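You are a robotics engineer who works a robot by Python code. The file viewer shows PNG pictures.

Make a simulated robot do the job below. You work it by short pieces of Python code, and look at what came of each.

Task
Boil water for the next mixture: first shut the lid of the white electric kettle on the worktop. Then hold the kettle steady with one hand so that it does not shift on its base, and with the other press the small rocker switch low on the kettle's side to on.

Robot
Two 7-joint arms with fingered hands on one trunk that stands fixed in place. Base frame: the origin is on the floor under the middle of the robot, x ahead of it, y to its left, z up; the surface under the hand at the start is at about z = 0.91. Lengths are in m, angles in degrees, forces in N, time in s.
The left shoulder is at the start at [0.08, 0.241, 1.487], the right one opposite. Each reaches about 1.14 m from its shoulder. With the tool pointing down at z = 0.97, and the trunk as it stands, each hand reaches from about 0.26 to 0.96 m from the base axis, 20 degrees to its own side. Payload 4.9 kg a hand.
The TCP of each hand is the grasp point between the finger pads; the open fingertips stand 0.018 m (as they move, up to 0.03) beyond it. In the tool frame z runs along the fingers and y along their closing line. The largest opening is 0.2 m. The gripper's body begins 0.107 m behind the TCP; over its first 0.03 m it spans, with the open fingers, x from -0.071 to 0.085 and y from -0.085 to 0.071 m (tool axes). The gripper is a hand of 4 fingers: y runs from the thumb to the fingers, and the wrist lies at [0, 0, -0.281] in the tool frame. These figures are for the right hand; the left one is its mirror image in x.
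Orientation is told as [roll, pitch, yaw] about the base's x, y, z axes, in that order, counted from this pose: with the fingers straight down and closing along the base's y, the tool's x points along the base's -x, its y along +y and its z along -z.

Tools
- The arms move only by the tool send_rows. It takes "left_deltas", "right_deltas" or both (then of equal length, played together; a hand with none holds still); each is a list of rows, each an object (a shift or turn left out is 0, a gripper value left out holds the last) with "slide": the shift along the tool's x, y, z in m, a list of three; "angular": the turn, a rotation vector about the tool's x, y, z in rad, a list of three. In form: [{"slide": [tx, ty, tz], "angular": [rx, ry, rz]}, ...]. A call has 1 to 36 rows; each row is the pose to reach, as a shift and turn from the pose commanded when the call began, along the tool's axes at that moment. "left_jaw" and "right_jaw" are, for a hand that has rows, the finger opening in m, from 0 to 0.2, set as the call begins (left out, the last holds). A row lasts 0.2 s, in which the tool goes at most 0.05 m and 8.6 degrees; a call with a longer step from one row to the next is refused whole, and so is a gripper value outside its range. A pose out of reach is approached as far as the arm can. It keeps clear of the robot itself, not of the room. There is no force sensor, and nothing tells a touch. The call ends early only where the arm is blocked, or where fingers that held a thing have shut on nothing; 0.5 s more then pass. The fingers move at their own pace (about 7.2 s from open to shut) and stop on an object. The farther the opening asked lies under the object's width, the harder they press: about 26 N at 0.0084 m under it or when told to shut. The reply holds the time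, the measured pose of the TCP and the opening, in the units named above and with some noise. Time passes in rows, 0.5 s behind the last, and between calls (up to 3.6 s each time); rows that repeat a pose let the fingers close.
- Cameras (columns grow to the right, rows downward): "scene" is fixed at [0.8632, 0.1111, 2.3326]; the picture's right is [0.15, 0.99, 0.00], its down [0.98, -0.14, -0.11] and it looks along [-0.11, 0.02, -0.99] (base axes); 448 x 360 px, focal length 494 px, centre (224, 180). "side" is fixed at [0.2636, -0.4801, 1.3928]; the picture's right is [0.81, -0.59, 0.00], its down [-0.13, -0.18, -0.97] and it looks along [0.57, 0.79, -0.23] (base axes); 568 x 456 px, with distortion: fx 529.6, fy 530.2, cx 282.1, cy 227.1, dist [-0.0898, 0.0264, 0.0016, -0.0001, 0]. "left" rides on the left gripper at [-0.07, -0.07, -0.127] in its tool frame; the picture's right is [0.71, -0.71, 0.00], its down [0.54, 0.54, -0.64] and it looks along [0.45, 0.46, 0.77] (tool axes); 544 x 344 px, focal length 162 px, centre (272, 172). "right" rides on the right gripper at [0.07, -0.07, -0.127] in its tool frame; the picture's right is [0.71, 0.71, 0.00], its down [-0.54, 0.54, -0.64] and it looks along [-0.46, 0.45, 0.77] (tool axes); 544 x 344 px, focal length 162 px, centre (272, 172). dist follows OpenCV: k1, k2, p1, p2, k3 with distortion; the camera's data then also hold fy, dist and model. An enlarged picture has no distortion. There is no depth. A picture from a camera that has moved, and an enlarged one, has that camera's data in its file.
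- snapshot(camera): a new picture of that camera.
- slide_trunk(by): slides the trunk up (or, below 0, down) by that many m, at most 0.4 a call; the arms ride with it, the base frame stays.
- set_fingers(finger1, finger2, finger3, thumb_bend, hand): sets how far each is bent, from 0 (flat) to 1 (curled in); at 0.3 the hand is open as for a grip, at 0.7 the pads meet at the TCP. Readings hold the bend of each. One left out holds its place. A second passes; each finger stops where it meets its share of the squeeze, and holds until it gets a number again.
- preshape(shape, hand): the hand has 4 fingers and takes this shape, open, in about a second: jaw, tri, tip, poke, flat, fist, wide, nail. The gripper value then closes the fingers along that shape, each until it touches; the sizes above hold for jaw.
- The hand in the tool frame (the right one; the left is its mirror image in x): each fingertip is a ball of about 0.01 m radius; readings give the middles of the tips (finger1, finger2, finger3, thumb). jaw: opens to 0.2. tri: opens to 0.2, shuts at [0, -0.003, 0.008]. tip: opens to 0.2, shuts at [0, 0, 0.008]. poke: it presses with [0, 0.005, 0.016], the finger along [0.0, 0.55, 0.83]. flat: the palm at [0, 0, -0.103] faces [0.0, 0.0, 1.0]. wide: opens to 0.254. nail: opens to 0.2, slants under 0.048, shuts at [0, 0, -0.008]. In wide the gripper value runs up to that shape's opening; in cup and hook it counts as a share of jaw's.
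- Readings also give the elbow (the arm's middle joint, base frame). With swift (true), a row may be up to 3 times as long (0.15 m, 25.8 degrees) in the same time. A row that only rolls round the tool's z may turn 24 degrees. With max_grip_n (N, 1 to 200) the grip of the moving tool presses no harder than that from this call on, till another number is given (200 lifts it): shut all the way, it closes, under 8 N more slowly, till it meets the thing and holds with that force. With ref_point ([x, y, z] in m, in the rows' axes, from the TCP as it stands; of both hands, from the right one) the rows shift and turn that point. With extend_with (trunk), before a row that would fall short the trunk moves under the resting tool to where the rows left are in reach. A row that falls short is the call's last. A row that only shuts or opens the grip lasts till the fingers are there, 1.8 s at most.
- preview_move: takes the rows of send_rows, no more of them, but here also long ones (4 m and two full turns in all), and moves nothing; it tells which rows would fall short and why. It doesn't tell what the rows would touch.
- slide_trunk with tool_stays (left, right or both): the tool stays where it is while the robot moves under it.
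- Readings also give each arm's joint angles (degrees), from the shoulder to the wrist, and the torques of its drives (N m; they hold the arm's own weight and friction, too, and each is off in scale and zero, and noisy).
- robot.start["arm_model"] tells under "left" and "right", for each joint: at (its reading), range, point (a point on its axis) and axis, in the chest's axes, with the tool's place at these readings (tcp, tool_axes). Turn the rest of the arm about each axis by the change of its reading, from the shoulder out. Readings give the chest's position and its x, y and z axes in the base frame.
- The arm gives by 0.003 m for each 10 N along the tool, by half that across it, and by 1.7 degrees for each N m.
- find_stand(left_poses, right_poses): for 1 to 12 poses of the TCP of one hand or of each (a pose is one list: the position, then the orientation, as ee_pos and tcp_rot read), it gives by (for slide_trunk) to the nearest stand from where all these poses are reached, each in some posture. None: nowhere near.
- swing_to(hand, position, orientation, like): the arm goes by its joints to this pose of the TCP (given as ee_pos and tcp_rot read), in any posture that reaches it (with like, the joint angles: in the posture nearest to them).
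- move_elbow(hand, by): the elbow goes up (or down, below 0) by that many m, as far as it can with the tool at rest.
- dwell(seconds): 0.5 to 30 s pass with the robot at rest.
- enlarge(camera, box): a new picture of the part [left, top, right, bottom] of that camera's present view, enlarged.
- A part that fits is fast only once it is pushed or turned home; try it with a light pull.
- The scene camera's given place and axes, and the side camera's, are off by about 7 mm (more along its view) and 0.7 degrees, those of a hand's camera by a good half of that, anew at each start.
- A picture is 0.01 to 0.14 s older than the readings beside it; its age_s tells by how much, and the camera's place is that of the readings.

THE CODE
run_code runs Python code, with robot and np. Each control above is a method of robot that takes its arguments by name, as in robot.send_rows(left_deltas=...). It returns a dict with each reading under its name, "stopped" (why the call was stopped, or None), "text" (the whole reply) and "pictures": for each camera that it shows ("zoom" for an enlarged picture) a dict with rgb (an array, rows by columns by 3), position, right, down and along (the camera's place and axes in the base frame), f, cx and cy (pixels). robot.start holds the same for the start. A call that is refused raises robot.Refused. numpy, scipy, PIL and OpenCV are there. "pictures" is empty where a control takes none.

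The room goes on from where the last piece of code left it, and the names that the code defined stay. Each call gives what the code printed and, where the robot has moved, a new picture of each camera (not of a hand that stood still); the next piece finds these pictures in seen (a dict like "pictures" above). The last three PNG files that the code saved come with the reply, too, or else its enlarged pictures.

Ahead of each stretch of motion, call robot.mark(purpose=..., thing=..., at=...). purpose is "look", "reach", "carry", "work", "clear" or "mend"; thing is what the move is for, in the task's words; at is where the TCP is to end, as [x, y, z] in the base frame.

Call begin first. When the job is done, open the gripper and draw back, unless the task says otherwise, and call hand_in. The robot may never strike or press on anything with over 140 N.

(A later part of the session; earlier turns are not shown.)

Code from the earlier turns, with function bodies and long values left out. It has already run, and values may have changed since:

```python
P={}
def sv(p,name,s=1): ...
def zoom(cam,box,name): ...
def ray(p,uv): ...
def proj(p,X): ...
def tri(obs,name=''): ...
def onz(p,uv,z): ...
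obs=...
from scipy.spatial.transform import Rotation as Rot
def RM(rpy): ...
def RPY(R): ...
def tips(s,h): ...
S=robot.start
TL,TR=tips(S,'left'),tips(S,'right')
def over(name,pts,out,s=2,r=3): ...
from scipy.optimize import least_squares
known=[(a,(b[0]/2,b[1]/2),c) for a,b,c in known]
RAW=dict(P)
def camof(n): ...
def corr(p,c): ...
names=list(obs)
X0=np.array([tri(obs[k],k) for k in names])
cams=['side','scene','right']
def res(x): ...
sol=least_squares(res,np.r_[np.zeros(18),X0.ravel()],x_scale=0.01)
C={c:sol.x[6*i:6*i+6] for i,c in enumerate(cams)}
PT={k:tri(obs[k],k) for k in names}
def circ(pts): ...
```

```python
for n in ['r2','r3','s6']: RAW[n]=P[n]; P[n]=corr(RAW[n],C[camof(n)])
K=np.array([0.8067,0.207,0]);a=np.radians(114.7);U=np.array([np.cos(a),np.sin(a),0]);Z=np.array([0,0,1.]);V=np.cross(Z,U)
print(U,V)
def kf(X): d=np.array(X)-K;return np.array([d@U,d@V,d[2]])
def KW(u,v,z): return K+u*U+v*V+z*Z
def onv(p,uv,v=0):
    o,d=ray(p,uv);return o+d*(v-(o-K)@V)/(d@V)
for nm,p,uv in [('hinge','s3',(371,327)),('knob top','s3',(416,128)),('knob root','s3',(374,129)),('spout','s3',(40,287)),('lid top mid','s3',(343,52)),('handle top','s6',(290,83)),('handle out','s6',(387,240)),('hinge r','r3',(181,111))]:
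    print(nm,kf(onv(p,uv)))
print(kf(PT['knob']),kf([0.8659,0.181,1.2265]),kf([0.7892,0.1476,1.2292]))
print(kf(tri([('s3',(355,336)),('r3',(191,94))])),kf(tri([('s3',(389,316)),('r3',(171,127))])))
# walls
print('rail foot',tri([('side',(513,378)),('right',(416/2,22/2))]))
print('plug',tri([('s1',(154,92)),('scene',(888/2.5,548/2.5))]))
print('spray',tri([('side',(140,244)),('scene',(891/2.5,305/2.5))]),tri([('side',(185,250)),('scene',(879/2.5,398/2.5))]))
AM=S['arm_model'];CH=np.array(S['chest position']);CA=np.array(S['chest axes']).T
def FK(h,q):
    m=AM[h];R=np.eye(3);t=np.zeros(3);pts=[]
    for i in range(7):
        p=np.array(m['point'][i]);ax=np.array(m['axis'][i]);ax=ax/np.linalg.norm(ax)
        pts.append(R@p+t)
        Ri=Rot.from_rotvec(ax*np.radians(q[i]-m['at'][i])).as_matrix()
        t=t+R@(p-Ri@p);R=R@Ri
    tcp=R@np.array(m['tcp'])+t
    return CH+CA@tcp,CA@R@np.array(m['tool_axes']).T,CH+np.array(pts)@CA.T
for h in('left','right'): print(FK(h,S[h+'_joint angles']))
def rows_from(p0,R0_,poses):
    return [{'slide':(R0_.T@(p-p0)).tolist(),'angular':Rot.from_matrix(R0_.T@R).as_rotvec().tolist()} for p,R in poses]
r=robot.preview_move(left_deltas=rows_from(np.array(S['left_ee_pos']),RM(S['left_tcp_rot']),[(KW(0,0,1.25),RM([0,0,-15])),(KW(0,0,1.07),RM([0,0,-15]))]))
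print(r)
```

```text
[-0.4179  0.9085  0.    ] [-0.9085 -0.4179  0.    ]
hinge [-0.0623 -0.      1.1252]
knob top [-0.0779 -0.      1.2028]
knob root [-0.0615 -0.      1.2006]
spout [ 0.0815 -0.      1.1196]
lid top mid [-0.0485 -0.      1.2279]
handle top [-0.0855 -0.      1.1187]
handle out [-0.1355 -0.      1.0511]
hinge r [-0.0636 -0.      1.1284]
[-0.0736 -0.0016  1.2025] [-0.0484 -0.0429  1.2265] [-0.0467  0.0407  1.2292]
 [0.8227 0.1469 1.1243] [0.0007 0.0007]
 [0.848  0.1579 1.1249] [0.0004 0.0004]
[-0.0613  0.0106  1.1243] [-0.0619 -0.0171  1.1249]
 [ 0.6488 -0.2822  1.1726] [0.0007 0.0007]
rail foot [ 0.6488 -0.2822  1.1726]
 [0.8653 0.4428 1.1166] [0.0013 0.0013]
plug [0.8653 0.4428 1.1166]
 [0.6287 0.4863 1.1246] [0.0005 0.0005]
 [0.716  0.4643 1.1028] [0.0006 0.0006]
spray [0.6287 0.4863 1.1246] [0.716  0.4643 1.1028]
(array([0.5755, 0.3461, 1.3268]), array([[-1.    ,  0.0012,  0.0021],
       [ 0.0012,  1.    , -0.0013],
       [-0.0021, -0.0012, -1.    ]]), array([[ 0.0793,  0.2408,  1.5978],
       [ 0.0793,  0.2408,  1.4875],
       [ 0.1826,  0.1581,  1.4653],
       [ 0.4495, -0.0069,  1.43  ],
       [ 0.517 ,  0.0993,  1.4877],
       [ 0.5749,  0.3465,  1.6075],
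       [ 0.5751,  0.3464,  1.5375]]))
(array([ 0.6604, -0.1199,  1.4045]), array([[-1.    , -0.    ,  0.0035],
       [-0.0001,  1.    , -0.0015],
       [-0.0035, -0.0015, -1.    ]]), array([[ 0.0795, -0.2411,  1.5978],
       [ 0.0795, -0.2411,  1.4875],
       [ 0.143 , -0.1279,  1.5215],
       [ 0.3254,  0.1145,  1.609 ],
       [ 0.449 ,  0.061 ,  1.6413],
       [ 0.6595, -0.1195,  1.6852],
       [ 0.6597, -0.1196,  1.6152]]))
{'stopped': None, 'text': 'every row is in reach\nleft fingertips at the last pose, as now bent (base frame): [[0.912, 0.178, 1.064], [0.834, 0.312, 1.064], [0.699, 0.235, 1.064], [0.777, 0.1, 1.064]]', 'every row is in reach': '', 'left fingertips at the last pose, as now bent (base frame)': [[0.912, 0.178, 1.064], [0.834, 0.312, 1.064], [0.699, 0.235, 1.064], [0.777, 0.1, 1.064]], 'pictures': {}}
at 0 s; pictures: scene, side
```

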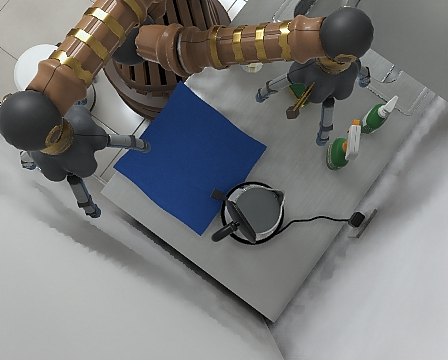

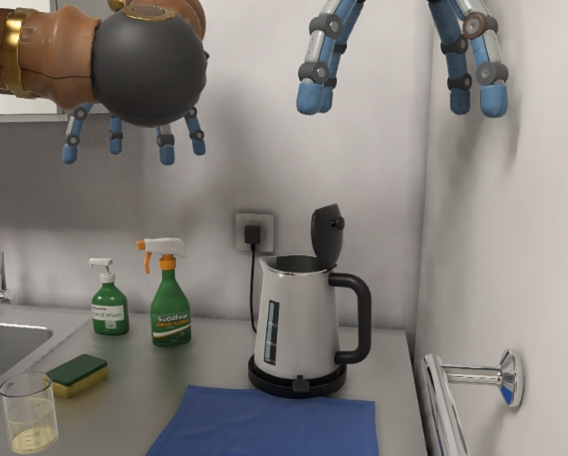

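```python
def FKc(h,q):
    p,R,pts=FK(h,q);return p+np.array([0.007,0.001,-0.003]),R,pts
def IK(h,p,R,q0,elbow=None,w=0.02):
    rg=np.array(AM[h]['range']);q0=np.clip(q0,rg[:,0]+.01,rg[:,1]-.01)
    def f(q):
        pp,RR,pts=FKc(h,q);r=list(pp-p)+list(0.3*Rot.from_matrix(R.T@RR).as_rotvec())
        if elbow is None: r+=list((q-q0)*2e-5)
        else: r+=list((pts[3]-elbow)*w)
        return r
    s=least_squares(f,q0,bounds=(rg[:,0],rg[:,1]))
    return s.x,np.linalg.norm(s.fun[:6]),FKc(h,s.x)[2]
def tool(az,tilt,roll=0):
    # z tilted from straight down toward azimuth az; roll 0 -> thumb (-y) on top, toward az
    hh=np.array([np.cos(np.radians(az)),np.sin(np.radians(az)),0]);t=np.radians(tilt)
    z=hh*np.sin(t)-Z*np.cos(t);y=-hh*np.cos(t)-Z*np.sin(t);x=np.cross(y,z)
    return np.c_[x,y,z]@Rot.from_euler('z',roll,degrees=True).as_matrix()
def family(h,p,R):
    sh=np.array([0.08,0.241 if h=='left' else -0.241,1.487]);w=p-0.281*R[:,2];ax=(w-sh)/np.linalg.norm(w-sh)
    up=Z-ax*(ax@Z);up/=np.linalg.norm(up);lf=np.cross(up,ax)
    print(h,p,RPY(R),'wrist',w,np.linalg.norm(w-sh))
    for sw in range(-180,180,30):
        e=(sh+w)/2+0.25*(up*np.cos(np.radians(sw))+lf*np.sin(np.radians(sw)))
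        q,er,pts=IK(h,p,R,np.array(S[h+'_joint angles']),e,0.005)
        print(sw,q.round(0),round(er,4),pts[3].round(3))
family('left',KW(0,0,1.075),RM([0,0,-15]))
family('left',KW(0,0,1.22),RM([0,0,-15]))
SW=np.array([0.7412,0.1154,0.952])
family('right',SW+[0,0,0.015],tool(40,40,45))
family('right',KW(-0.085,0.027,1.21),tool(30,35,0))
family('right',KW(0.02,0.027,1.15),tool(30,35,0))
```

```text
left [0.8067 0.207  1.075 ] [  0.   0. -15.] wrist [0.8067 0.207  1.356 ] 0.7391954342391464
-180 [ -23.   49.   35.   75.  -29. -115.   60.] 0.0 [0.419 0.124 1.217]
-150 [ -25.   50.   40.   75.  -32. -114.   58.] 0.0 [0.419 0.111 1.224]
-120 [ -37.   64.   71.   75.  -60. -100.   44.] 0.0 [0.43  0.026 1.306]
-90 [-39.  82.  96.  75. -83. -82.  38.] 0.0 [ 0.448 -0.006  1.419]
-60 [ -34.   98.  120.   75. -108.  -63.   40.] 0.0 [0.47  0.023 1.532]
-30 [ -22.  111.  147.   75. -137.  -48.   52.] 0.0 [0.488 0.102 1.612]
0 [ -22.  111.  147.   75. -137.  -48.   52.] 0.0 [0.488 0.102 1.612]
30 [ -22.  111.  147.   75. -137.  -48.   52.] 0.0 [0.488 0.102 1.612]
60 [ -23.   49.   35.   75.  -28. -115.   60.] 0.0 [0.419 0.124 1.217]
90 [ -23.   49.   35.   75.  -28. -115.   60.] 0.0 [0.419 0.124 1.217]
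120 [ -23.   49.   35.   75.  -28. -115.   60.] 0.0 [0.419 0.124 1.217]
150 [ -23.   49.   35.   75.  -28. -115.   60.] 0.0 [0.419 0.124 1.217]
left [0.8067 0.207  1.22  ] [  0.   0. -15.] wrist [0.8067 0.207  1.501 ] 0.7276296379340248
-180 [ -33.   69.   57.   78.  -60. -115.   44.] 0.0 [0.454 0.037 1.348]
-150 [ -33.   69.   57.   78.  -60. -115.   44.] 0.0 [0.454 0.037 1.348]
-120 [ -36.   73.   64.   78.  -67. -110.   41.] 0.0 [0.453 0.018 1.376]
-90 [-40.  91.  89.  78. -91. -91.  37.] 0.0 [ 0.449 -0.015  1.494]
-60 [ -36.  109.  114.   78. -114.  -72.   41.] 0.0 [0.447 0.017 1.614]
-30 [ -24.  123.  143.   78. -143.  -57.   55.] 0.0 [0.45  0.104 1.702]
0 [ -22.  124.  147.   78. -147.  -56.   57.] 0.0 [0.45  0.115 1.708]
30 [ -22.  124.  147.   78. -147.  -56.   57.] 0.0 [0.45  0.115 1.708]
60 [ -22.  124.  147.   78. -147.  -56.   57.] 0.0 [0.45  0.115 1.708]
90 [ -33.   69.   57.   78.  -60. -115.   44.] 0.0 [0.454 0.037 1.348]
120 [ -33.   69.   57.   78.  -60. -115.   44.] 0.0 [0.454 0.037 1.348]
150 [ -33.   69.   57.   78.  -60. -115.   44.] 0.0 [0.454 0.037 1.348]
right [0.7412 0.1154 0.967 ] [-30.6821 -27.034   92.5463] wrist [ 0.6028 -0.0007  1.1823] 0.6511268970417432
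-180 [-78.  51.  93.  95. 164.  70. -18.] 0.0 [0.192 0.09  1.205]
-150 [-78.  51.  93.  95. 164.  70. -18.] 0.0 [0.192 0.09  1.205]
-120 [-78.  51.  93.  95. 164.  70. -18.] 0.0 [0.192 0.09  1.205]
-90 [-51.  99. 147.  95. 147.  42. -84.] 0.0 [0.38  0.091 1.527]
-60 [-51.  99. 147.  95. 147.  42. -84.] 0.0 [0.38  0.091 1.527]
-30 [-51.  99. 147.  95. 147.  42. -84.] 0.0 [0.38  0.091 1.527]
0 [-51.  99. 147.  95. 147.  42. -84.] 0.0 [0.38  0.091 1.527]
30 [-51.  99. 147.  95. 147.  42. -84.] 0.0 [0.38  0.091 1.527]
60 [-63.  89. 130.  95. 148.  51. -64.] 0.0 [0.313 0.141 1.453]
90 [-73.  71. 111.  95. 154.  63. -40.] 0.0 [0.236 0.148 1.326]
120 [-78.  51.  93.  95. 164.  70. -18.] 0.0 [0.192 0.09  1.205]
150 [-78.  51.  93.  95. 164.  70. -18.] 0.0 [0.192 0.09  1.205]
right [0.8177 0.1185 1.21  ] [-35.   0. 120.] wrist [0.6781 0.0379 1.4402] 0.6615991383959312
-180 [-48.  47.  34.  92. 164.  98. -22.] 0.0 [0.331 0.004 1.207]
-150 [-48.  47.  34.  92. 164.  98. -22.] 0.0 [0.331 0.004 1.207]
-120 [-48.  47.  34.  92. 164.  98. -22.] 0.0 [0.331 0.004 1.207]
-90 [-48.  47.  34.  92. 164.  98. -22.] 0.0 [0.331 0.004 1.207]
-60 [-49. 124. 145.  92.  94.  25. -79.] 0.0 [0.353 0.037 1.71 ]
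-30 [-49. 124. 145.  92.  94.  25. -79.] 0.0 [0.353 0.037 1.71 ]
0 [-49. 124. 145.  92.  94.  25. -79.] 0.0 [0.353 0.037 1.71 ]
30 [-50. 124. 143.  92.  95.  26. -79.] 0.0 [0.351 0.041 1.707]
60 [-64. 107. 115.  92. 109.  48. -71.] 0.0 [0.301 0.132 1.603]
90 [-69.  87.  92.  92. 123.  68. -60.] 0.0 [0.276 0.162 1.462]
120 [-66.  66.  70.  92. 139.  85. -45.] 0.0 [0.284 0.123 1.322]
150 [-52.  49.  41.  92. 160.  96. -26.] 0.0 [0.322 0.026 1.22 ]
right [0.7738 0.2139 1.15  ] [-35.   0. 120.] wrist [0.6342 0.1333 1.3802] 0.677261528537639
-180 [-54.  42.  29.  89. 164.  91. -10.] 0.0 [0.288 0.009 1.178]
-150 [-54.  42.  29.  89. 164.  91. -10.] 0.0 [0.288 0.009 1.178]
-120 [-54.  42.  29.  89. 164.  91. -10.] 0.0 [0.288 0.009 1.178]
-90 [-56. 118. 147.  89. 100.  19. -77.] 0.0 [0.327 0.088 1.666]
-60 [-56. 118. 147.  89. 100.  19. -77.] 0.0 [0.327 0.088 1.666]
-30 [-56. 118. 147.  89. 100.  19. -77.] 0.0 [0.327 0.088 1.666]
0 [-56. 118. 147.  89. 100.  19. -77.] 0.0 [0.327 0.088 1.666]
30 [-57. 118. 146.  89. 101.  19. -76.] 0.0 [0.326 0.09  1.665]
60 [-71. 103. 119.  89. 111.  40. -64.] 0.0 [0.256 0.164 1.566]
90 [-77.  83.  96.  89. 123.  60. -51.] 0.0 [0.218 0.182 1.431]
120 [-75.  63.  73.  89. 139.  76. -36.] 0.0 [0.222 0.14  1.296]
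150 [-62.  46.  43.  89. 157.  88. -17.] 0.0 [0.265 0.048 1.198]
at 0 s; pictures: none, as the robot has not moved
```

```python
cur={h:(np.array(S[h+'_ee_pos']),RM(S[h+'_tcp_rot'])) for h in('left','right')}
def prev(L=None,R=None):
    kw={}
    if L: kw['left_deltas']=rows_from(*cur['left'],L)
    if R: kw['right_deltas']=rows_from(*cur['right'],R)
    try: print(robot.preview_move(**kw)['text'])
    except robot.Refused as e: print('REF',e)
L0,R0p=cur['left'],cur['right']
Lup=(KW(0,0,1.22),RM([0,0,-15]));Lh=(KW(0,0,1.075),RM([0,0,-15]))
for az,tl,ro in [(40,40,45),(55,40,45),(55,45,0),(55,45,-45),(70,40,0),(60,50,45)]:
    Rt=tool(az,tl,ro);print('----',az,tl,ro,RPY(Rt))
    Rs1=(SW+[-0.02,-0.03,0.08],Rt);Rs2=(SW+[0,0,0.005],Rt)
    print('B');prev([Lup,Lh,Lh,Lh],[R0p,R0p,Rs1,Rs2])
    print('A');prev([L0,L0,L0,L0,Lup,Lh,Lh],[(KW(-0.09,0.027,1.21),Rt),(KW(0.02,0.027,1.15),Rt),(KW(-0.02,0.1,1.2),Rt),Rs1,Rs1,Rs1,Rs2])
```

```text
now bent (base frame): [[0.912, 0.178, 1.069], [0.834, 0.312, 1.069], [0.699, 0.235, 1.069], [0.777, 0.1, 1.069]]
right fingertips at the last pose, as now bent (base frame): [[0.749, 0.021, 0.902], [0.65, 0.139, 0.901], [0.74, 0.215, 1.0], [0.84, 0.096, 1.001]]
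A
left hand would fall short: row 5 (row 5: the arm would meet the other arm; short by 0.226 m and 12.0 degrees; another posture of the arm reaches the last pose; with extend_with the robot looks for a place from which the rows are in reach)
right hand would fall short: row 1, 2, 3, 4, 5 (row 1: the arm would meet the other arm; short by 0.132 m and 36.0 degrees; another posture of the arm reaches the last pose; with extend_with the robot looks for a place from which the rows are in reach)
left fingertips at the last pose, as now bent (base frame): [[0.912, 0.178, 1.069], [0.834, 0.312, 1.069], [0.699, 0.235, 1.069], [0.777, 0.1, 1.069]]
right fingertips at the last pose, as now bent (base frame): [[0.749, 0.021, 0.902], [0.65, 0.139, 0.901], [0.74, 0.215, 1.0], [0.84, 0.096, 1.001]]
---- 55 40 45 [-30.6821 -27.034  107.5463]
B
right hand would fall short: row 3, 4 (row 3: the arm would meet the other arm; short by 0.35 m and 86.0 degrees; another posture of the arm reaches the last pose; with extend_with the robot looks for a place from which the rows are in reach)
left fingertips at the last pose, as now bent (base frame): [[0.912, 0.178, 1.069], [0.834, 0.312, 1.069], [0.699, 0.235, 1.069], [0.777, 0.1, 1.069]]
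right fingertips at the last pose, as now bent (base frame): [[0.773, 0.026, 0.902], [0.646, 0.114, 0.901], [0.714, 0.211, 1.0], [0.841, 0.123, 1.001]]
A
left hand would fall short: row 5 (row 5: the arm would meet the other arm; short by 0.286 m and 16.0 degrees; another posture of the arm reaches the last pose; with extend_with the robot looks for a place from which the rows are in reach)
right hand would fall short: row 2, 3, 4, 5 (row 2: the arm would meet the other arm; short by 0.111 m and 0.0 degrees; another posture of the arm reaches the last pose; with extend_with the robot looks for a place from which the rows are in reach)
left fingertips at the last pose, as now bent (base frame): [[0.912, 0.178, 1.069], [0.834, 0.312, 1.069], [0.699, 0.235, 1.069], [0.777, 0.1, 1.069]]
right fingertips at the last pose, as now bent (base frame): [[0.773, 0.026, 0.902], [0.646, 0.114, 0.901], [0.714, 0.211, 1.0], [0.841, 0.123, 1.001]]
---- 55 45 0 [-45.   0. 145.]
B
right hand would fall short: row 3, 4 (row 3: the arm would meet the other arm; short by 0.356 m and 124.0 degrees; another posture of the arm reaches the last pose; with extend_with the robot looks for a place from which the rows are in reach)
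left fingertips at the last pose, as now bent (base frame): [[0.912, 0.178, 1.069], [0.834, 0.312, 1.069], [0.699, 0.235, 1.069], [0.777, 0.1, 1.069]]
right fingertips at the last pose, as now bent (base frame): [[0.833, 0.056, 0.952], [0.7, 0.056, 0.874], [0.654, 0.182, 0.951], [0.788, 0.183, 1.029]]
A
left hand would fall short: row 5 (row 5: the arm would meet the other arm; short by 0.225 m and 12.0 degrees; another posture of the arm reaches the last pose; with extend_with the robot looks for a place from which the rows are in reach)
right hand would fall short: row 1, 2, 3, 4, 5 (row 1: the arm would meet the robot's body; short by 0.134 m and 58.0 degrees; another posture of the arm reaches the last pose; with extend_with the robot looks for a place from which the rows are in reach)
left fingertips at the last pose, as now bent (base frame): [[0.912, 0.178, 1.069], [0.834, 0.312, 1.069], [0.699, 0.235, 1.069], [0.777, 0.1, 1.069]]
right fingertips at the last pose, as now bent (base frame): [[0.833, 0.056, 0.952], [0.7, 0.056, 0.874], [0.654, 0.182, 0.951], [0.788, 0.183, 1.029]]
---- 55 45 -45 [ -35.2644   30.     -179.7356]
B
right hand would fall short: row 3, 4 (row 3: the arm would meet the other arm; short by 0.333 m and 134.0 degrees; another posture of the arm reaches the last pose; with extend_with the robot looks for a place from which the rows are in reach)
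left fingertips at the last pose, as now bent (base frame): [[0.912, 0.178, 1.069], [0.834, 0.312, 1.069], [0.699, 0.235, 1.069], [0.777, 0.1, 1.069]]
right fingertips at the last pose, as now bent (base frame): [[0.838, 0.12, 1.006], [0.776, 0.03, 0.897], [0.649, 0.118, 0.897], [0.711, 0.209, 1.006]]
A
left hand would fall short: row 5 (row 5: the arm would meet the other arm; short by 0.226 m and 12.0 degrees; another posture of the arm reaches the last pose; with extend_with the robot looks for a place from which the rows are in reach)
right hand would fall short: row 1, 2, 3, 4, 5, 7 (row 1: joint 2, 7 at its end (1 is at the shoulder); short by 0.075 m and 37.0 degrees; another posture of the arm reaches the last pose; with extend_with the robot looks for a place from which the rows are in reach)
left fingertips at the last pose, as now bent (base frame): [[0.912, 0.178, 1.069], [0.834, 0.312, 1.069], [0.699, 0.235, 1.069], [0.777, 0.1, 1.069]]
right fingertips at the last pose, as now bent (base frame): [[0.838, 0.12, 1.006], [0.776, 0.03, 0.897], [0.649, 0.118, 0.897], [0.711, 0.209, 1.006]]
---- 70 40 0 [-40.   0. 160.]
B
right hand would fall short: row 3, 4 (row 3: the arm would meet the other arm; short by 0.359 m and 136.0 degrees; another posture of the arm reaches the last pose; with extend_with the robot looks for a place from which the rows are in reach)
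left fingertips at the last pose, as now bent (base frame): [[0.912, 0.178, 1.069], [0.834, 0.312, 1.069], [0.699, 0.235, 1.069], [0.777, 0.1, 1.069]]
right fingertips at the last pose, as now bent (base frame): [[0.845, 0.082, 0.951], [0.714, 0.041, 0.881], [0.64, 0.156, 0.951], [0.771, 0.199, 1.022]]
A
left hand would fall short: row 5 (row 5: the arm would meet the other arm; short by 0.281 m and 15.0 degrees; another posture of the arm reaches the last pose; with extend_with the robot looks for a place from which the rows are in reach)
right hand would fall short: row 2, 3, 4, 5 (row 2: the arm would meet the other arm; short by 0.061 m and 0.0 degrees; another posture of the arm reaches the last pose; with extend_with the robot looks for a place from which the rows are in reach)
left fingertips at the last pose, as now bent (base frame): [[0.912, 0.178, 1.069], [0.834, 0.312, 1.069], [0.699, 0.235, 1.069], [0.777, 0.1, 1.069]]
right fingertips at the last pose, as now bent (base frame): [[0.845, 0.082, 0.951], [0.714, 0.041, 0.881], [0.64, 0.156, 0.951], [0.771, 0.199, 1.022]]
---- 60 50 45 [-40.1207 -32.7978 117.2676]
B
right hand would fall short: row 3, 4 (row 3: the arm would meet the other arm; short by 0.35 m and 93.0 degrees; another posture of the arm reaches the last pose; with extend_with the robot looks for a place from which the rows are in reach)
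left fingertips at the last pose, as now bent (base frame): [[0.912, 0.178, 1.069], [0.834, 0.312, 1.069], [0.699, 0.235, 1.069], [0.777, 0.1, 1.069]]
right fingertips at the last pose, as now bent (base frame): [[0.785, 0.038, 0.893], [0.652, 0.115, 0.893], [0.701, 0.201, 1.011], [0.836, 0.124, 1.012]]
A
left hand would fall short: row 5 (row 5: the arm would meet the other arm; short by 0.281 m and 16.0 degrees; another posture of the arm reaches the last pose; with extend_with the robot looks for a place from which the rows are in reach)
right hand would fall short: row 2, 3, 4, 5 (row 2: the arm would meet the other arm; short by 0.103 m and 0.0 degrees; another posture of the arm reaches the last pose; with extend_with the robot looks for a place from which the rows are in reach)
left fingertips at the last pose, as now bent (base frame): [[0.912, 0.178, 1.069], [0.834, 0.312, 1.069], [0.699, 0.235, 1.069], [0.777, 0.1, 1.069]]
right fingertips at the last pose, as now bent (base frame): [[0.785, 0.038, 0.893], [0.652, 0.115, 0.893], [0.701, 0.201, 1.011], [0.836, 0.124, 1.012]]
at 0 s; pictures: scene, side
```

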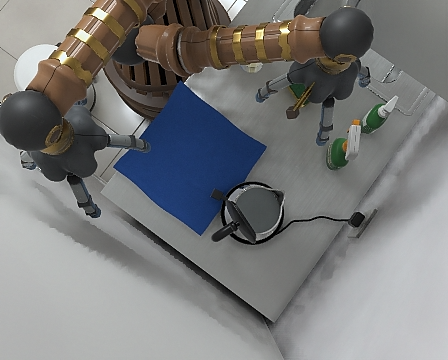

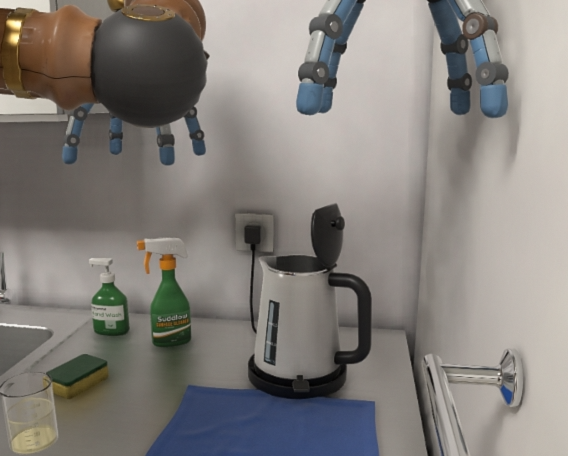

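```python
zoom('side',[0,60,200,160],'s7');P['s7']=corr(P['s7'],C['side'])
print([onz('left',uv,z) for uv in[(35,266),(115,266)] for z in(1.38,1.40)])
qL=np.array(S['left_joint angles']);qR=np.array(S['right_joint angles'])
def tiltR(az,tilt,yaw):
    ax=np.array([np.sin(np.radians(az)),-np.cos(np.radians(az)),0])
    return Rot.from_rotvec(ax*np.radians(tilt)).as_matrix()@RM([0,0,yaw])
def fam2(h,p,R,q0,sws,dz=0):
    sh=np.array([0.08,0.241 if h=='left' else -0.241,1.487]);w=p-0.281*R[:,2];ax=(w-sh)/np.linalg.norm(w-sh)
    up=Z-ax*(ax@Z);up/=np.linalg.norm(up);lf=np.cross(up,ax);out=[]
    print(h,p,RPY(R),'z',R[:,2],'wrist',w)
    for sw in sws:
        e=(sh+w)/2+0.25*(up*np.cos(np.radians(sw))+lf*np.sin(np.radians(sw)))
        q,er,pts=IK(h,p,R,np.array(q0,float),e,0.005)
        print(sw,q.round(0),round(er,4),pts[3].round(3));out.append(q)
    return out
def simswing(h,q0,q1):
    for t in np.linspace(0,1,9):
        p,R,pts=FKc(h,q0+(q1-q0)*t);print('   tcp',p.round(3),'wr',pts[5].round(3),'el',pts[3].round(3))
g=[20,60,-30,90,30,-90,100]
fam2('left',KW(0,0,1.075),RM([0,0,-15]),g,[180,150,120,90])
fam2('left',KW(0,0,1.20),RM([0,0,-15]),g,[180,150,120,90])
Rl=tiltR(10,30,5)
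fam2('left',KW(0.02,0.027,1.15),Rl,g,[180,150,120,90])
qs=fam2('left',KW(-0.10,0.06,1.28),Rl,g,[180,150,120,90])
simswing('left',qL,qs[1]);print();simswing('left',qL,qs[2])
```

```text
s7 (453, 568, 3) {'position': array([ 0.2636, -0.4801,  1.3928]), 'right': array([ 0.8085, -0.5884,  0.    ]), 'down': array([-0.1331, -0.1829, -0.9741]), 'along': array([ 0.5732,  0.7876, -0.2262]), 'f': 1437.0, 'cx': 791.7, 'cy': 552.6, 'age_s': 0.024}
[array([0.7006, 0.6009, 1.38  ]), array([0.6873, 0.5099, 1.4   ]), array([0.6381, 0.5394, 1.38  ]), array([0.6424, 0.4658, 1.4   ])]
left [0.8067 0.207  1.075 ] [  0.   0. -15.] z [ 0.  0. -1.] wrist [0.8067 0.207  1.356 ]
180 [  17.   49.  -35.   75.   29. -115.   96.] 0.0 [0.428 0.325 1.217]
150 [  20.   50.  -40.   75.   33. -114.   98.] 0.0 [0.43  0.338 1.225]
120 [  31.   64.  -71.   75.   60. -100.  112.] 0.0 [0.449 0.421 1.307]
90 [ 34.  82. -96.  75.  83. -82. 117.] 0.0 [0.47  0.451 1.419]
left [0.8067 0.207  1.2   ] [  0.   0. -15.] z [ 0.  0. -1.] wrist [0.8067 0.207  1.481 ]
180 [  27.   66.  -56.   78.   57. -115.  111.] 0.0 [0.468 0.402 1.33 ]
150 [  27.   66.  -56.   78.   57. -115.  111.] 0.0 [0.468 0.402 1.33 ]
120 [  31.   72.  -65.   78.   66. -109.  114.] 0.0 [0.469 0.427 1.366]
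90 [ 34.  90. -90.  78.  90. -90. 118.] 0.0 [0.472 0.46  1.484]
left [0.7738 0.2139 1.15  ] [  2.8807 -29.8742   4.2314] z [ 0.4924  0.0868 -0.866 ] wrist [0.6354 0.1895 1.3934]
180 [  -5.   28.   -0.  110.   -8. -109.   96.] 0.0 [0.327 0.218 1.113]
150 [  33.   39.  -52.  110.   17. -108.  123.] 0.0 [0.349 0.38  1.157]
120 [ 46.  61. -79. 110.  37. -96. 145.] 0.0 [0.38  0.498 1.275]
90 [ 47.  84. -97. 110.  52. -78. 163.] 0.0 [0.411 0.539 1.436]
left [0.794  0.0911 1.28  ] [  2.8807 -29.8742   4.2314] z [ 0.4924  0.0868 -0.866 ] wrist [0.6556 0.0667 1.5234]
180 [  21.   60.  -54.  104.   31. -115.  141.] 0.0 [0.466 0.35  1.286]
150 [  21.   60.  -54.  104.   31. -115.  141.] 0.0 [0.466 0.35  1.286]
120 [  27.   70.  -66.  104.   44. -107.  152.] 0.0 [0.477 0.401 1.352]
90 [ 32.  92. -87. 104.  63. -88. 167.] 0.0 [0.479 0.444 1.506]
   tcp [0.582 0.347 1.324] wr [0.575 0.346 1.608] el [ 0.45  -0.007  1.43 ]
   tcp [0.657 0.395 1.423] wr [0.56  0.344 1.687] el [0.475 0.039 1.419]
   tcp [0.712 0.405 1.529] wr [0.547 0.317 1.747] el [0.493 0.085 1.407]
   tcp [0.755 0.372 1.614] wr [0.544 0.271 1.781] el [0.504 0.131 1.393]
   tcp [0.791 0.306 1.654] wr [0.552 0.215 1.787] el [0.51  0.177 1.376]
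   tcp [0.822 0.225 1.634] wr [0.572 0.16  1.762] el [0.509 0.222 1.356]
   tcp [0.841 0.153 1.555] wr [0.599 0.113 1.707] el [0.501 0.267 1.335]
   tcp [0.835 0.106 1.429] wr [0.627 0.08  1.627] el [0.487 0.31  1.311]
   tcp [0.794 0.091 1.28 ] wr [0.649 0.066 1.526] el [0.466 0.35  1.286]

   tcp [0.582 0.347 1.324] wr [0.575 0.346 1.608] el [ 0.45  -0.007  1.43 ]
   tcp [0.665 0.402 1.447] wr [0.552 0.345 1.704] el [0.478 0.043 1.43 ]
   tcp [0.719 0.411 1.584] wr [0.529 0.315 1.778] el [0.499 0.093 1.428]
   tcp [0.754 0.365 1.696] wr [0.516 0.261 1.821] el [0.513 0.144 1.423]
   tcp [0.784 0.278 1.749] wr [0.52  0.196 1.83 ] el [0.52  0.196 1.415]
   tcp [0.815 0.179 1.723] wr [0.542 0.132 1.801] el [0.52  0.247 1.403]
   tcp [0.839 0.102 1.619] wr [0.577 0.084 1.738] el [0.514 0.299 1.389]
   tcp [0.838 0.071 1.46 ] wr [0.617 0.06  1.644] el [0.499 0.35  1.371]
   tcp [0.794 0.091 1.28 ] wr [0.649 0.066 1.526] el [0.477 0.401 1.352]
at 0 s; pictures: s7.png
```

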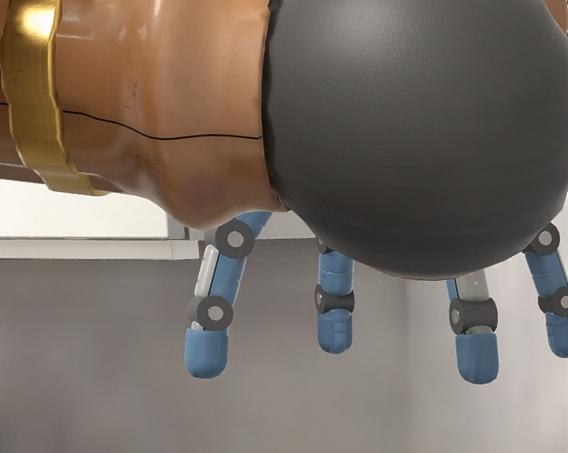

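```python
def prev2(L,R,dz):
    L=[(p-[0,0,dz],r) for p,r in L];R=[(p-[0,0,dz],r) for p,r in R]
    try:
        t=robot.preview_move(left_deltas=rows_from(*cur['left'],L),right_deltas=rows_from(*cur['right'],R))['text']
        return ' | '.join(l[:125] for l in t.split('\n') if 'fingertips' not in l)
    except robot.Refused as e: return 'REF '+str(e)
Lup=(KW(0,0,1.19),RM([0,0,-15]));Lh=(KW(0,0,1.08),RM([0,0,-15]))
for dz in(0.15,0.2,0.25,0.3):
  for az,tl,ro in [(55,40,45),(55,40,90),(55,40,135)]:
    Rt=tool(az,tl,ro);print('----',dz,az,tl,ro)
    Rs1=(SW+[-0.02,-0.03,0.08],Rt);Rs2=(SW+[0,0,0.005],Rt);Rl=tiltR(10,10,0)
    La=(KW(-0.09,0.027,1.21),Rl);Lb=(KW(0.02,0.027,1.145),Rl)
    print('B',prev2([L0,La,Lb,Lup,Lh,Lh,Lh],[R0p]*5+[Rs1,Rs2],dz))
    print('A',prev2([L0,L0,L0,L0,L0,Lup,Lh,Lh],[R0p,(KW(-0.09,0.027,1.21),Rt),(KW(0.02,0.027,1.15),Rt),(KW(-0.02,0.1,1.2),Rt),Rs1,Rs1,Rs1,Rs2],dz))
```

```text
---- 0.15 55 40 45
B right hand would fall short: row 6, 7 (row 6: the arm would meet the other arm; short by 0.184 m and 46.0 degrees; another po
A left hand would fall short: row 6 (row 6: the arm would meet the other arm; short by 0.236 m and 12.0 degrees; another postur | right hand would fall short: row 3, 4, 5, 6 (row 3: the arm would meet the other arm; short by 0.104 m and 0.0 degrees; anoth
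---- 0.15 55 40 90
B right hand would fall short: row 6, 7 (row 6: the arm would meet the other arm; short by 0.162 m and 25.0 degrees; another po
A left hand would fall short: row 6 (row 6: the arm would meet the other arm; short by 0.237 m and 12.0 degrees; another postur | right hand would fall short: row 3, 4, 5, 6 (row 3: the arm would meet the other arm; short by 0.091 m and 0.0 degrees; anoth
---- 0.15 55 40 135
B right hand would fall short: row 6, 7 (row 6: the arm would meet the other arm; short by 0.153 m and 15.0 degrees; another po
A left hand would fall short: row 6 (row 6: the arm would meet the other arm; short by 0.236 m and 12.0 degrees; another postur | right hand would fall short: row 3, 4, 5, 6 (row 3: the arm would meet the other arm; short by 0.114 m and 0.0 degrees; anoth
---- 0.2 55 40 45
B right hand would fall short: row 6, 7 (row 6: the arm would meet the other arm; short by 0.193 m and 49.0 degrees; another po
A left hand would fall short: row 6 (row 6: the arm would meet the other arm; short by 0.235 m and 12.0 degrees; another postur | right hand would fall short: row 3, 4, 5, 6 (row 3: the arm would meet the other arm; short by 0.08 m and 0.0 degrees; anothe
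---- 0.2 55 40 90
B right hand would fall short: row 6, 7 (row 6: the arm would meet the other arm; short by 0.176 m and 27.0 degrees; another po
A left hand would fall short: row 6 (row 6: the arm would meet the other arm; short by 0.233 m and 12.0 degrees; another postur | right hand would fall short: row 3, 4, 5, 6 (row 3: the arm would meet the other arm; short by 0.079 m and 0.0 degrees; anoth
---- 0.2 55 40 135
B right hand would fall short: row 6, 7 (row 6: the arm would meet the other arm; short by 0.167 m and 16.0 degrees; another po
A left hand would fall short: row 6 (row 6: the arm would meet the other arm; short by 0.238 m and 12.0 degrees; another postur | right hand would fall short: row 3, 4, 5, 6 (row 3: the arm would meet the other arm; short by 0.081 m and 0.0 degrees; anoth
---- 0.25 55 40 45
B right hand would fall short: row 6, 7 (row 6: the arm would meet the other arm; short by 0.184 m and 46.0 degrees; another po
A left hand would fall short: row 6 (row 6: the arm would meet the other arm; short by 0.237 m and 12.0 degrees; another postur | right hand would fall short: row 3, 4, 5, 6 (row 3: the arm would meet the other arm; short by 0.083 m and 0.0 degrees; anoth
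---- 0.25 55 40 90
B right hand would fall short: row 6, 7 (row 6: the arm would meet the other arm; short by 0.166 m and 26.0 degrees; another po
A left hand would fall short: row 6 (row 6: the arm would meet the other arm; short by 0.237 m and 12.0 degrees; another postur | right hand would fall short: row 3, 4, 5, 6 (row 3: the arm would meet the other arm; short by 0.068 m and 0.0 degrees; anoth
---- 0.25 55 40 135
B right hand would fall short: row 6, 7 (row 6: the arm would meet the other arm; short by 0.127 m and 12.0 degrees; another po
A left hand would fall short: row 6 (row 6: the arm would meet the other arm; short by 0.233 m and 12.0 degrees; another postur | right hand would fall short: row 3, 4, 5, 6 (row 3: the arm would meet the other arm; short by 0.071 m and 0.0 degrees; anoth
---- 0.3 55 40 45
B left hand would fall short: row 4 (row 4: the arm would meet the other arm; short by 0.019 m and 6.0 degrees; another posture | right hand would fall short: row 6, 7 (row 6: the arm would meet the other arm; short by 0.175 m and 44.0 degrees; another po
A left hand would fall short: row 6 (row 6: the arm would meet the other arm; short by 0.236 m and 12.0 degrees; another postur | right hand would fall short: row 3, 4, 5, 6 (row 3: the arm would meet the other arm; short by 0.07 m and 0.0 degrees; anothe
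---- 0.3 55 40 90
B left hand would fall short: row 4 (row 4: the arm would meet the other arm; short by 0.019 m and 6.0 degrees; another posture | right hand would fall short: row 6, 7 (row 6: the arm would meet the other arm; short by 0.106 m and 17.0 degrees; another po
A left hand would fall short: row 6 (row 6: the arm would meet the other arm; short by 0.234 m and 12.0 degrees; another postur | right hand would fall short: row 3, 4, 5, 6 (row 3: the arm would meet the other arm; short by 0.073 m and 0.0 degrees; anoth
---- 0.3 55 40 135
B left hand would fall short: row 4 (row 4: the arm would meet the other arm; short by 0.019 m and 6.0 degrees; another posture | right hand would fall short: row 6, 7 (row 6: the arm would meet the other arm; short by 0.008 m and 1.0 degrees; another pos
A left hand would fall short: row 6 (row 6: the arm would meet the other arm; short by 0.237 m and 12.0 degrees; another postur | right hand would fall short: row 3, 4, 5, 6 (row 3: the arm would meet the other arm; short by 0.063 m and 0.0 degrees; anoth
at 0 s; pictures: scene, side
```

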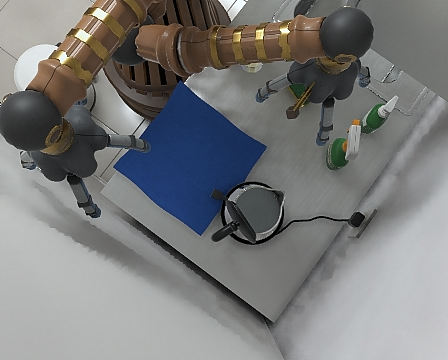

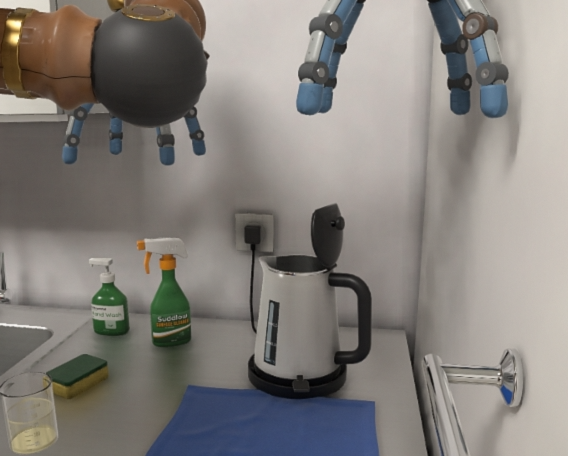

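```python
def FKz(h,q,dz):
    p,R,pts=FKc(h,q);return p+dz*Z,R,pts+dz*Z
def jac(h,q):
    p,R,_=FK(h,q);J=np.zeros((6,7))
    for i in range(7):
        d=np.array(q,float);d[i]+=0.01;p2,R2,_=FK(h,d)
        J[:3,i]=(p2-p)/0.01;J[3:,i]=Rot.from_matrix(R2@R.T).as_rotvec()/0.01
    return J
def interp(a,b,t):
    return a[0]+(b[0]-a[0])*t, a[1]@Rot.from_rotvec(Rot.from_matrix(a[1].T@b[1]).as_rotvec()*t).as_matrix()
def track(h,q,poses,dz,n=10):
    q=np.array(q,float);out=[];rg=np.array(AM[h]['range']);a=FKz(h,q,dz)[:2]
    for b in poses:
        for t in np.linspace(0,1,n+1)[1:]:
            p,R=interp(a,b,t)
            for it in range(3):
                pp,RR,_=FKz(h,q,dz);e=np.r_[p-pp,Rot.from_matrix(R@RR.T).as_rotvec()];J=jac(h,q)
                d=np.linalg.pinv(J)@e;bad=(q+d<rg[:,0])|(q+d>rg[:,1])
                if bad.any(): J[:,bad]=0;d=np.linalg.pinv(J)@e
                q=np.clip(q+d,rg[:,0],rg[:,1])
            out.append(q.copy())
        a=b
    return out
def armpts(h,q,dz):
    p,R,pts=FKz(h,q,dz);t=np.linspace(0,1,12)[:,None]
    return np.r_[pts[1]+(pts[3]-pts[1])*t,pts[3]+(pts[5]-pts[3])*t,pts[5]+(p-0.07*R[:,2]-pts[5])*t]
def armd(ql,qr,dz):
    D=np.linalg.norm(armpts('left',ql,dz)[:,None]-armpts('right',qr,dz)[None],axis=2);return round(D.min(),3)
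def roomd(h,q,dz):
    A=armpts(h,q,dz);s=(A[:,0]+A[:,1])/2**.5;d=(A[:,0]-A[:,1])/2**.5
    cab=np.sqrt(np.maximum(0,0.88/2**.5-s)**2+np.maximum(0,d-0.086/2**.5)**2+np.maximum(0,1.37-A[:,2])**2).min()
    return np.round([cab,0.93/2**.5-d.max(),1.334/2**.5-s.max()],3)
print('start',armd(qL,qR,0),roomd('left',qL,0),roomd('right',qR,0))
def IKz(h,p,R,q0,dz,e=None,w=0.005): 
    return IK(h,p-dz*Z,R,np.array(q0,float),None if e is None else np.array(e)-dz*Z,w)
def rep(tag,qls,qrs,dz,h,every=1):
    n=max(len(qls),len(qrs));qls=list(qls)*(n//len(qls));qrs=list(qrs)*(n//len(qrs))
    for i in range(every-1,n,every):
        q=qls[i] if h=='left' else qrs[i];p,R,pts=FKz(h,q,dz)
        print(tag,q.round(0),'tcp',p.round(3),'el',pts[3].round(2),'arms',armd(qls[i],qrs[i],dz),'room',roomd(h,q,dz))
lin=lambda a,b,n=8:[a+(b-a)*t for t in np.linspace(0,1,n+1)[1:]]
for dz in(0.2,0.26):
    print('======',dz)
    ql1=track('left',qL,[L0],dz)[-1];qr1=track('right',qR,[R0p],dz)[-1]
    rep('trunk',[ql1],[qr1],dz,'left');rep('trunk',[ql1],[qr1],dz,'right')
    Rl=tiltR(0,25,0)
    Lp=(KW(-0.095,0.05,1.25),Rl);La=(KW(-0.08,0.027,1.205),Rl);Lb=(KW(0.02,0.027,1.145),tiltR(0,10,-10))
    q2,er,_=IKz('left',*Lp,[0,60,0,80,0,-100,90],dz,[0.42,0.18,1.1+dz]);print(er)
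    rep('swing',lin(ql1,q2),[qr1],dz,'left')
    rep('swing ride',lin(qL,q2),[qR],dz,'left')
    T=track('left',q2,[La,Lb,Lup,Lh],dz,4);rep('rows',T,[qr1],dz,'left',4)
    for ro in(90,135):
        Rt=tool(55,40,ro);Rs1=(SW+[-0.02,-0.03,0.08],Rt);Rs2=(SW+[0,0,0.005],Rt)
        T2=track('right',qr1,[Rs1,Rs2],dz,8);rep('right%d'%ro,[T[-1]],T2[:8]+T2[-2:],dz,'right',2)
```

```text
57553e-06
swing [ -40.   62.   73.  115.  -63. -104.   30.] tcp [0.656 0.385 1.375] el [0.41 0.02 1.49] arms 0.135 room [0.116 0.377 0.223]
swing [ -35.   57.   62.  113.  -54. -104.   41.] tcp [0.719 0.398 1.424] el [0.42 0.05 1.46] arms 0.151 room [0.141 0.397 0.181]
swing [ -30.   52.   50.  110.  -46. -103.   52.] tcp [0.772 0.384 1.459] el [0.41 0.08 1.44] arms 0.167 room [0.174 0.392 0.162]
swing [ -26.   48.   38.  107.  -37. -102.   62.] tcp [0.815 0.347 1.471] el [0.41 0.11 1.41] arms 0.184 room [0.201 0.34  0.162]
swing [ -21.   43.   27.  104.  -28. -102.   73.] tcp [0.843 0.294 1.455] el [0.39 0.14 1.38] arms 0.2 room [0.219 0.286 0.179]
swing [ -17.   38.   15.  101.  -20. -101.   83.] tcp [0.854 0.231 1.409] el [0.38 0.16 1.36] arms 0.215 room [0.226 0.238 0.213]
swing [ -12.   33.    3.   99.  -11. -100.   94.] tcp [0.841 0.164 1.338] el [0.35 0.19 1.34] arms 0.229 room [0.227 0.201 0.263]
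swing [  -7.   28.   -8.   96.   -3. -100.  104.] tcp [0.801 0.1   1.25 ] el [0.32 0.2  1.31] arms 0.219 room [0.231 0.183 0.327]
swing ride [ -35.   74.   57.  114.  -81. -113.   25.] tcp [0.642 0.382 1.552] el [0.46 0.02 1.59] arms 0.171 room [0.122 0.349 0.236]
swing ride [ -31.   67.   48.  112.  -70. -111.   36.] tcp [0.7   0.394 1.578] el [0.46 0.05 1.54] arms 0.198 room [0.153 0.369 0.2  ]
swing ride [ -27.   61.   38.  109.  -58. -109.   47.] tcp [0.755 0.381 1.588] el [0.45 0.08 1.5 ] arms 0.221 room [0.192 0.393 0.18 ]
swing ride [ -23.   54.   29.  106.  -47. -107.   59.] tcp [0.804 0.346 1.574] el [0.44 0.11 1.46] arms 0.242 room [0.226 0.34  0.175]
swing ride [ -19.   48.   20.  104.  -36. -105.   70.] tcp [0.841 0.294 1.53 ] el [0.42 0.14 1.42] arms 0.261 room [0.238 0.283 0.186]
swing ride [ -15.   41.   10.  101.  -25. -104.   82.] tcp [0.857 0.233 1.456] el [0.4  0.16 1.38] arms 0.275 room [0.234 0.233 0.214]
swing ride [ -11.   35.    1.   98.  -14. -102.   93.] tcp [0.845 0.167 1.359] el [0.36 0.19 1.34] arms 0.26 room [0.229 0.198 0.261]
swing ride [  -7.   28.   -8.   96.   -3. -100.  104.] tcp [0.801 0.1   1.25 ] el [0.32 0.2  1.31] arms 0.273 room [0.231 0.183 0.327]
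rows [ -5.  27.  -8.  91.  -2. -93. 102.] tcp [0.816 0.123 1.205] el [0.32 0.21 1.31] arms 0.243 room [0.219 0.189 0.3  ]
rows [   2.   27.   -7.   85.    3. -102.   85.] tcp [0.774 0.214 1.145] el [0.32 0.25 1.31] arms 0.248 room [0.165 0.27  0.253]
rows [   1.   40.   -7.   70.    5. -110.   81.] tcp [0.807 0.207 1.19 ] el [0.4  0.24 1.37] arms 0.219 room [0.161 0.234 0.226]
rows [  1.  38.  -8.  59.   5. -96.  80.] tcp [0.807 0.207 1.08 ] el [0.39 0.24 1.36] arms 0.225 room [0.164 0.234 0.226]
right90 [-65.  88. 101. 107. 106.  78.  32.] tcp [ 0.681 -0.068  1.309] el [0.31 0.15 1.66] arms 0.175 room [0.307 0.13  0.522]
right90 [-67.  81. 109. 104. 125.  72.  16.] tcp [ 0.694 -0.017  1.217] el [0.29 0.15 1.61] arms 0.135 room [0.316 0.156 0.489]
right90 [-66.  72. 115.  96. 145.  69.  -0.] tcp [0.708 0.034 1.124] el [0.28 0.13 1.53] arms 0.12 room [0.334 0.179 0.454]
right90 [-63.  62. 116.  80. 161.  66. -16.] tcp [0.721 0.085 1.032] el [0.28 0.09 1.46] arms 0.156 room [0.365 0.181 0.417]
right90 [-57.  57. 115.  62. 162.  55. -15.] tcp [0.741 0.115 0.957] el [0.31 0.04 1.43] arms 0.2 room [0.385 0.188 0.382]
right135 [-63.  89. 102. 105. 104.  80.  43.] tcp [ 0.681 -0.068  1.309] el [0.32 0.14 1.67] arms 0.193 room [0.306 0.126 0.522]
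right135 [-63.  84. 111. 102. 122.  74.  37.] tcp [ 0.694 -0.017  1.217] el [0.31 0.14 1.62] arms 0.166 room [0.31  0.146 0.488]
right135 [-62.  77. 119.  95. 139.  69.  29.] tcp [0.708 0.034 1.124] el [0.31 0.12 1.57] arms 0.149 room [0.322 0.164 0.453]
right135 [-59.  68. 124.  80. 156.  63.  21.] tcp [0.721 0.085 1.032] el [0.32 0.09 1.5 ] arms 0.158 room [0.348 0.181 0.417]
right135 [-53.  62. 124.  62. 156.  52.  23.] tcp [0.741 0.115 0.957] el [0.34 0.05 1.46] arms 0.198 room [0.377 0.188 0.382]
====== 0.26
trunk [ -46.   63.   91.  116.  -66. -101.   22.] tcp [0.583 0.347 1.323] el [ 0.39 -0.02  1.55] arms 0.111 room [0.101 0.372 0.286]
trunk [-61.  89.  97. 104.  93.  84.  47.] tcp [ 0.668 -0.119  1.402] el [0.33 0.13 1.73] arms 0.111 room [0.307 0.101 0.556]
3.5940834810970485e-06
swing [ -41.   59.   78.  113.  -58. -100.   33.] tcp [0.663 0.39  1.379] el [0.4  0.02 1.52] arms 0.125 room [0.118 0.39  0.214]
swing [-36.  54.  65. 110. -50. -99.  43.] tcp [0.732 0.405 1.433] el [0.4  0.05 1.5 ] arms 0.141 room [0.144 0.411 0.167]
swing [-31.  49.  53. 107. -42. -98.  53.] tcp [0.788 0.392 1.472] el [0.4  0.09 1.47] arms 0.158 room [0.175 0.387 0.145]
swing [-26.  44.  40. 104. -34. -97.  64.] tcp [0.832 0.354 1.484] el [0.39 0.12 1.45] arms 0.173 room [0.198 0.334 0.145]
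swing [-21.  39.  27. 101. -26. -96.  74.] tcp [0.859 0.299 1.466] el [0.38 0.15 1.43] arms 0.189 room [0.212 0.279 0.164]
swing [-16.  35.  15.  98. -18. -95.  85.] tcp [0.866 0.235 1.417] el [0.36 0.17 1.4 ] arms 0.206 room [0.218 0.232 0.202]
swing [-11.  30.   2.  95. -10. -94.  95.] tcp [0.848 0.166 1.342] el [0.33 0.19 1.38] arms 0.221 room [0.222 0.198 0.256]
swing [ -6.  25. -11.  92.  -2. -93. 106.] tcp [0.801 0.1   1.25 ] el [0.3  0.21 1.36] arms 0.219 room [0.23  0.183 0.327]
swing ride [ -35.   74.   57.  114.  -81. -112.   25.] tcp [0.645 0.387 1.612] el [0.46 0.02 1.64] arms 0.172 room [0.123 0.35  0.231]
swing ride [ -30.   67.   47.  111.  -69. -110.   36.] tcp [0.707 0.402 1.637] el [0.46 0.05 1.6 ] arms 0.2 room [0.158 0.371 0.192]
swing ride [ -26.   60.   38.  108.  -58. -107.   48.] tcp [0.767 0.389 1.644] el [0.45 0.09 1.55] arms 0.225 room [0.202 0.39  0.168]
swing ride [ -22.   53.   28.  104.  -47. -104.   59.] tcp [0.819 0.353 1.624] el [0.44 0.12 1.51] arms 0.247 room [0.231 0.332 0.162]
swing ride [ -18.   46.   18.  101.  -36. -101.   71.] tcp [0.858 0.3   1.569] el [0.41 0.15 1.46] arms 0.265 room [0.236 0.273 0.172]
swing ride [-14.  39.   9.  98. -25. -98.  82.] tcp [0.873 0.236 1.482] el [0.38 0.17 1.43] arms 0.279 room [0.229 0.224 0.202]
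swing ride [-10.  32.  -1.  95. -13. -95.  94.] tcp [0.855 0.169 1.371] el [0.35 0.19 1.39] arms 0.278 room [0.224 0.192 0.253]
swing ride [ -6.  25. -11.  92.  -2. -93. 106.] tcp [0.801 0.1   1.25 ] el [0.3  0.21 1.36] arms 0.294 room [0.23  0.183 0.327]
rows [ -4.  24. -10.  86.  -2. -86. 104.] tcp [0.816 0.123 1.205] el [0.3  0.22 1.36] arms 0.238 room [0.217 0.189 0.3  ]
rows [  4.  26.  -9.  79.   3. -94.  85.] tcp [0.774 0.214 1.145] el [0.31 0.25 1.36] arms 0.24 room [0.163 0.27  0.253]
rows [   2.   39.   -9.   65.    6. -103.   81.] tcp [0.807 0.207 1.19 ] el [0.39 0.25 1.42] arms 0.208 room [0.159 0.234 0.226]
rows [  1.  39. -10.  49.   6. -87.  81.] tcp [0.807 0.207 1.08 ] el [0.39 0.24 1.42] arms 0.206 room [0.162 0.234 0.226]
right90 [-64.  83. 105. 104. 111.  75.  32.] tcp [ 0.681 -0.068  1.309] el [0.31 0.14 1.69] arms 0.158 room [0.31  0.13  0.522]
right90 [-66.  76. 112. 100. 130.  70.  16.] tcp [ 0.694 -0.017  1.217] el [0.29 0.14 1.63] arms 0.126 room [0.324 0.156 0.489]
right90 [-65.  67. 116.  90. 149.  66.   0.] tcp [0.708 0.034 1.124] el [0.28 0.11 1.55] arms 0.132 room [0.348 0.179 0.454]
right90 [-54.  65. 129.  71. 156.  57. -28.] tcp [0.721 0.085 1.032] el [0.34 0.06 1.54] arms 0.186 room [0.367 0.181 0.417]
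right90 [-46.  57. 127.  47. 155.  44. -25.] tcp [0.741 0.115 0.957] el [ 0.35 -0.    1.48] arms 0.21 room [0.412 0.188 0.382]
right135 [-62.  85. 106. 103. 109.  77.  43.] tcp [ 0.681 -0.068  1.309] el [0.32 0.13 1.7 ] arms 0.177 room [0.309 0.126 0.522]
right135 [-62.  79. 114.  98. 126.  71.  36.] tcp [ 0.694 -0.017  1.217] el [0.32 0.13 1.65] arms 0.156 room [0.317 0.146 0.488]
right135 [-60.  72. 121.  88. 143.  65.  29.] tcp [0.708 0.034 1.124] el [0.32 0.11 1.59] arms 0.151 room [0.335 0.164 0.453]
right135 [-56.  63. 125.  71. 159.  59.  20.] tcp [0.721 0.085 1.032] el [0.32 0.06 1.52] arms 0.181 room [0.372 0.181 0.417]
right135 [-47.  55. 123.  47. 157.  45.  23.] tcp [0.741 0.115 0.957] el [ 0.35 -0.    1.47] arms 0.21 room [0.412 0.188 0.382]
at 0 s; pictures: none, as the robot has not moved
```

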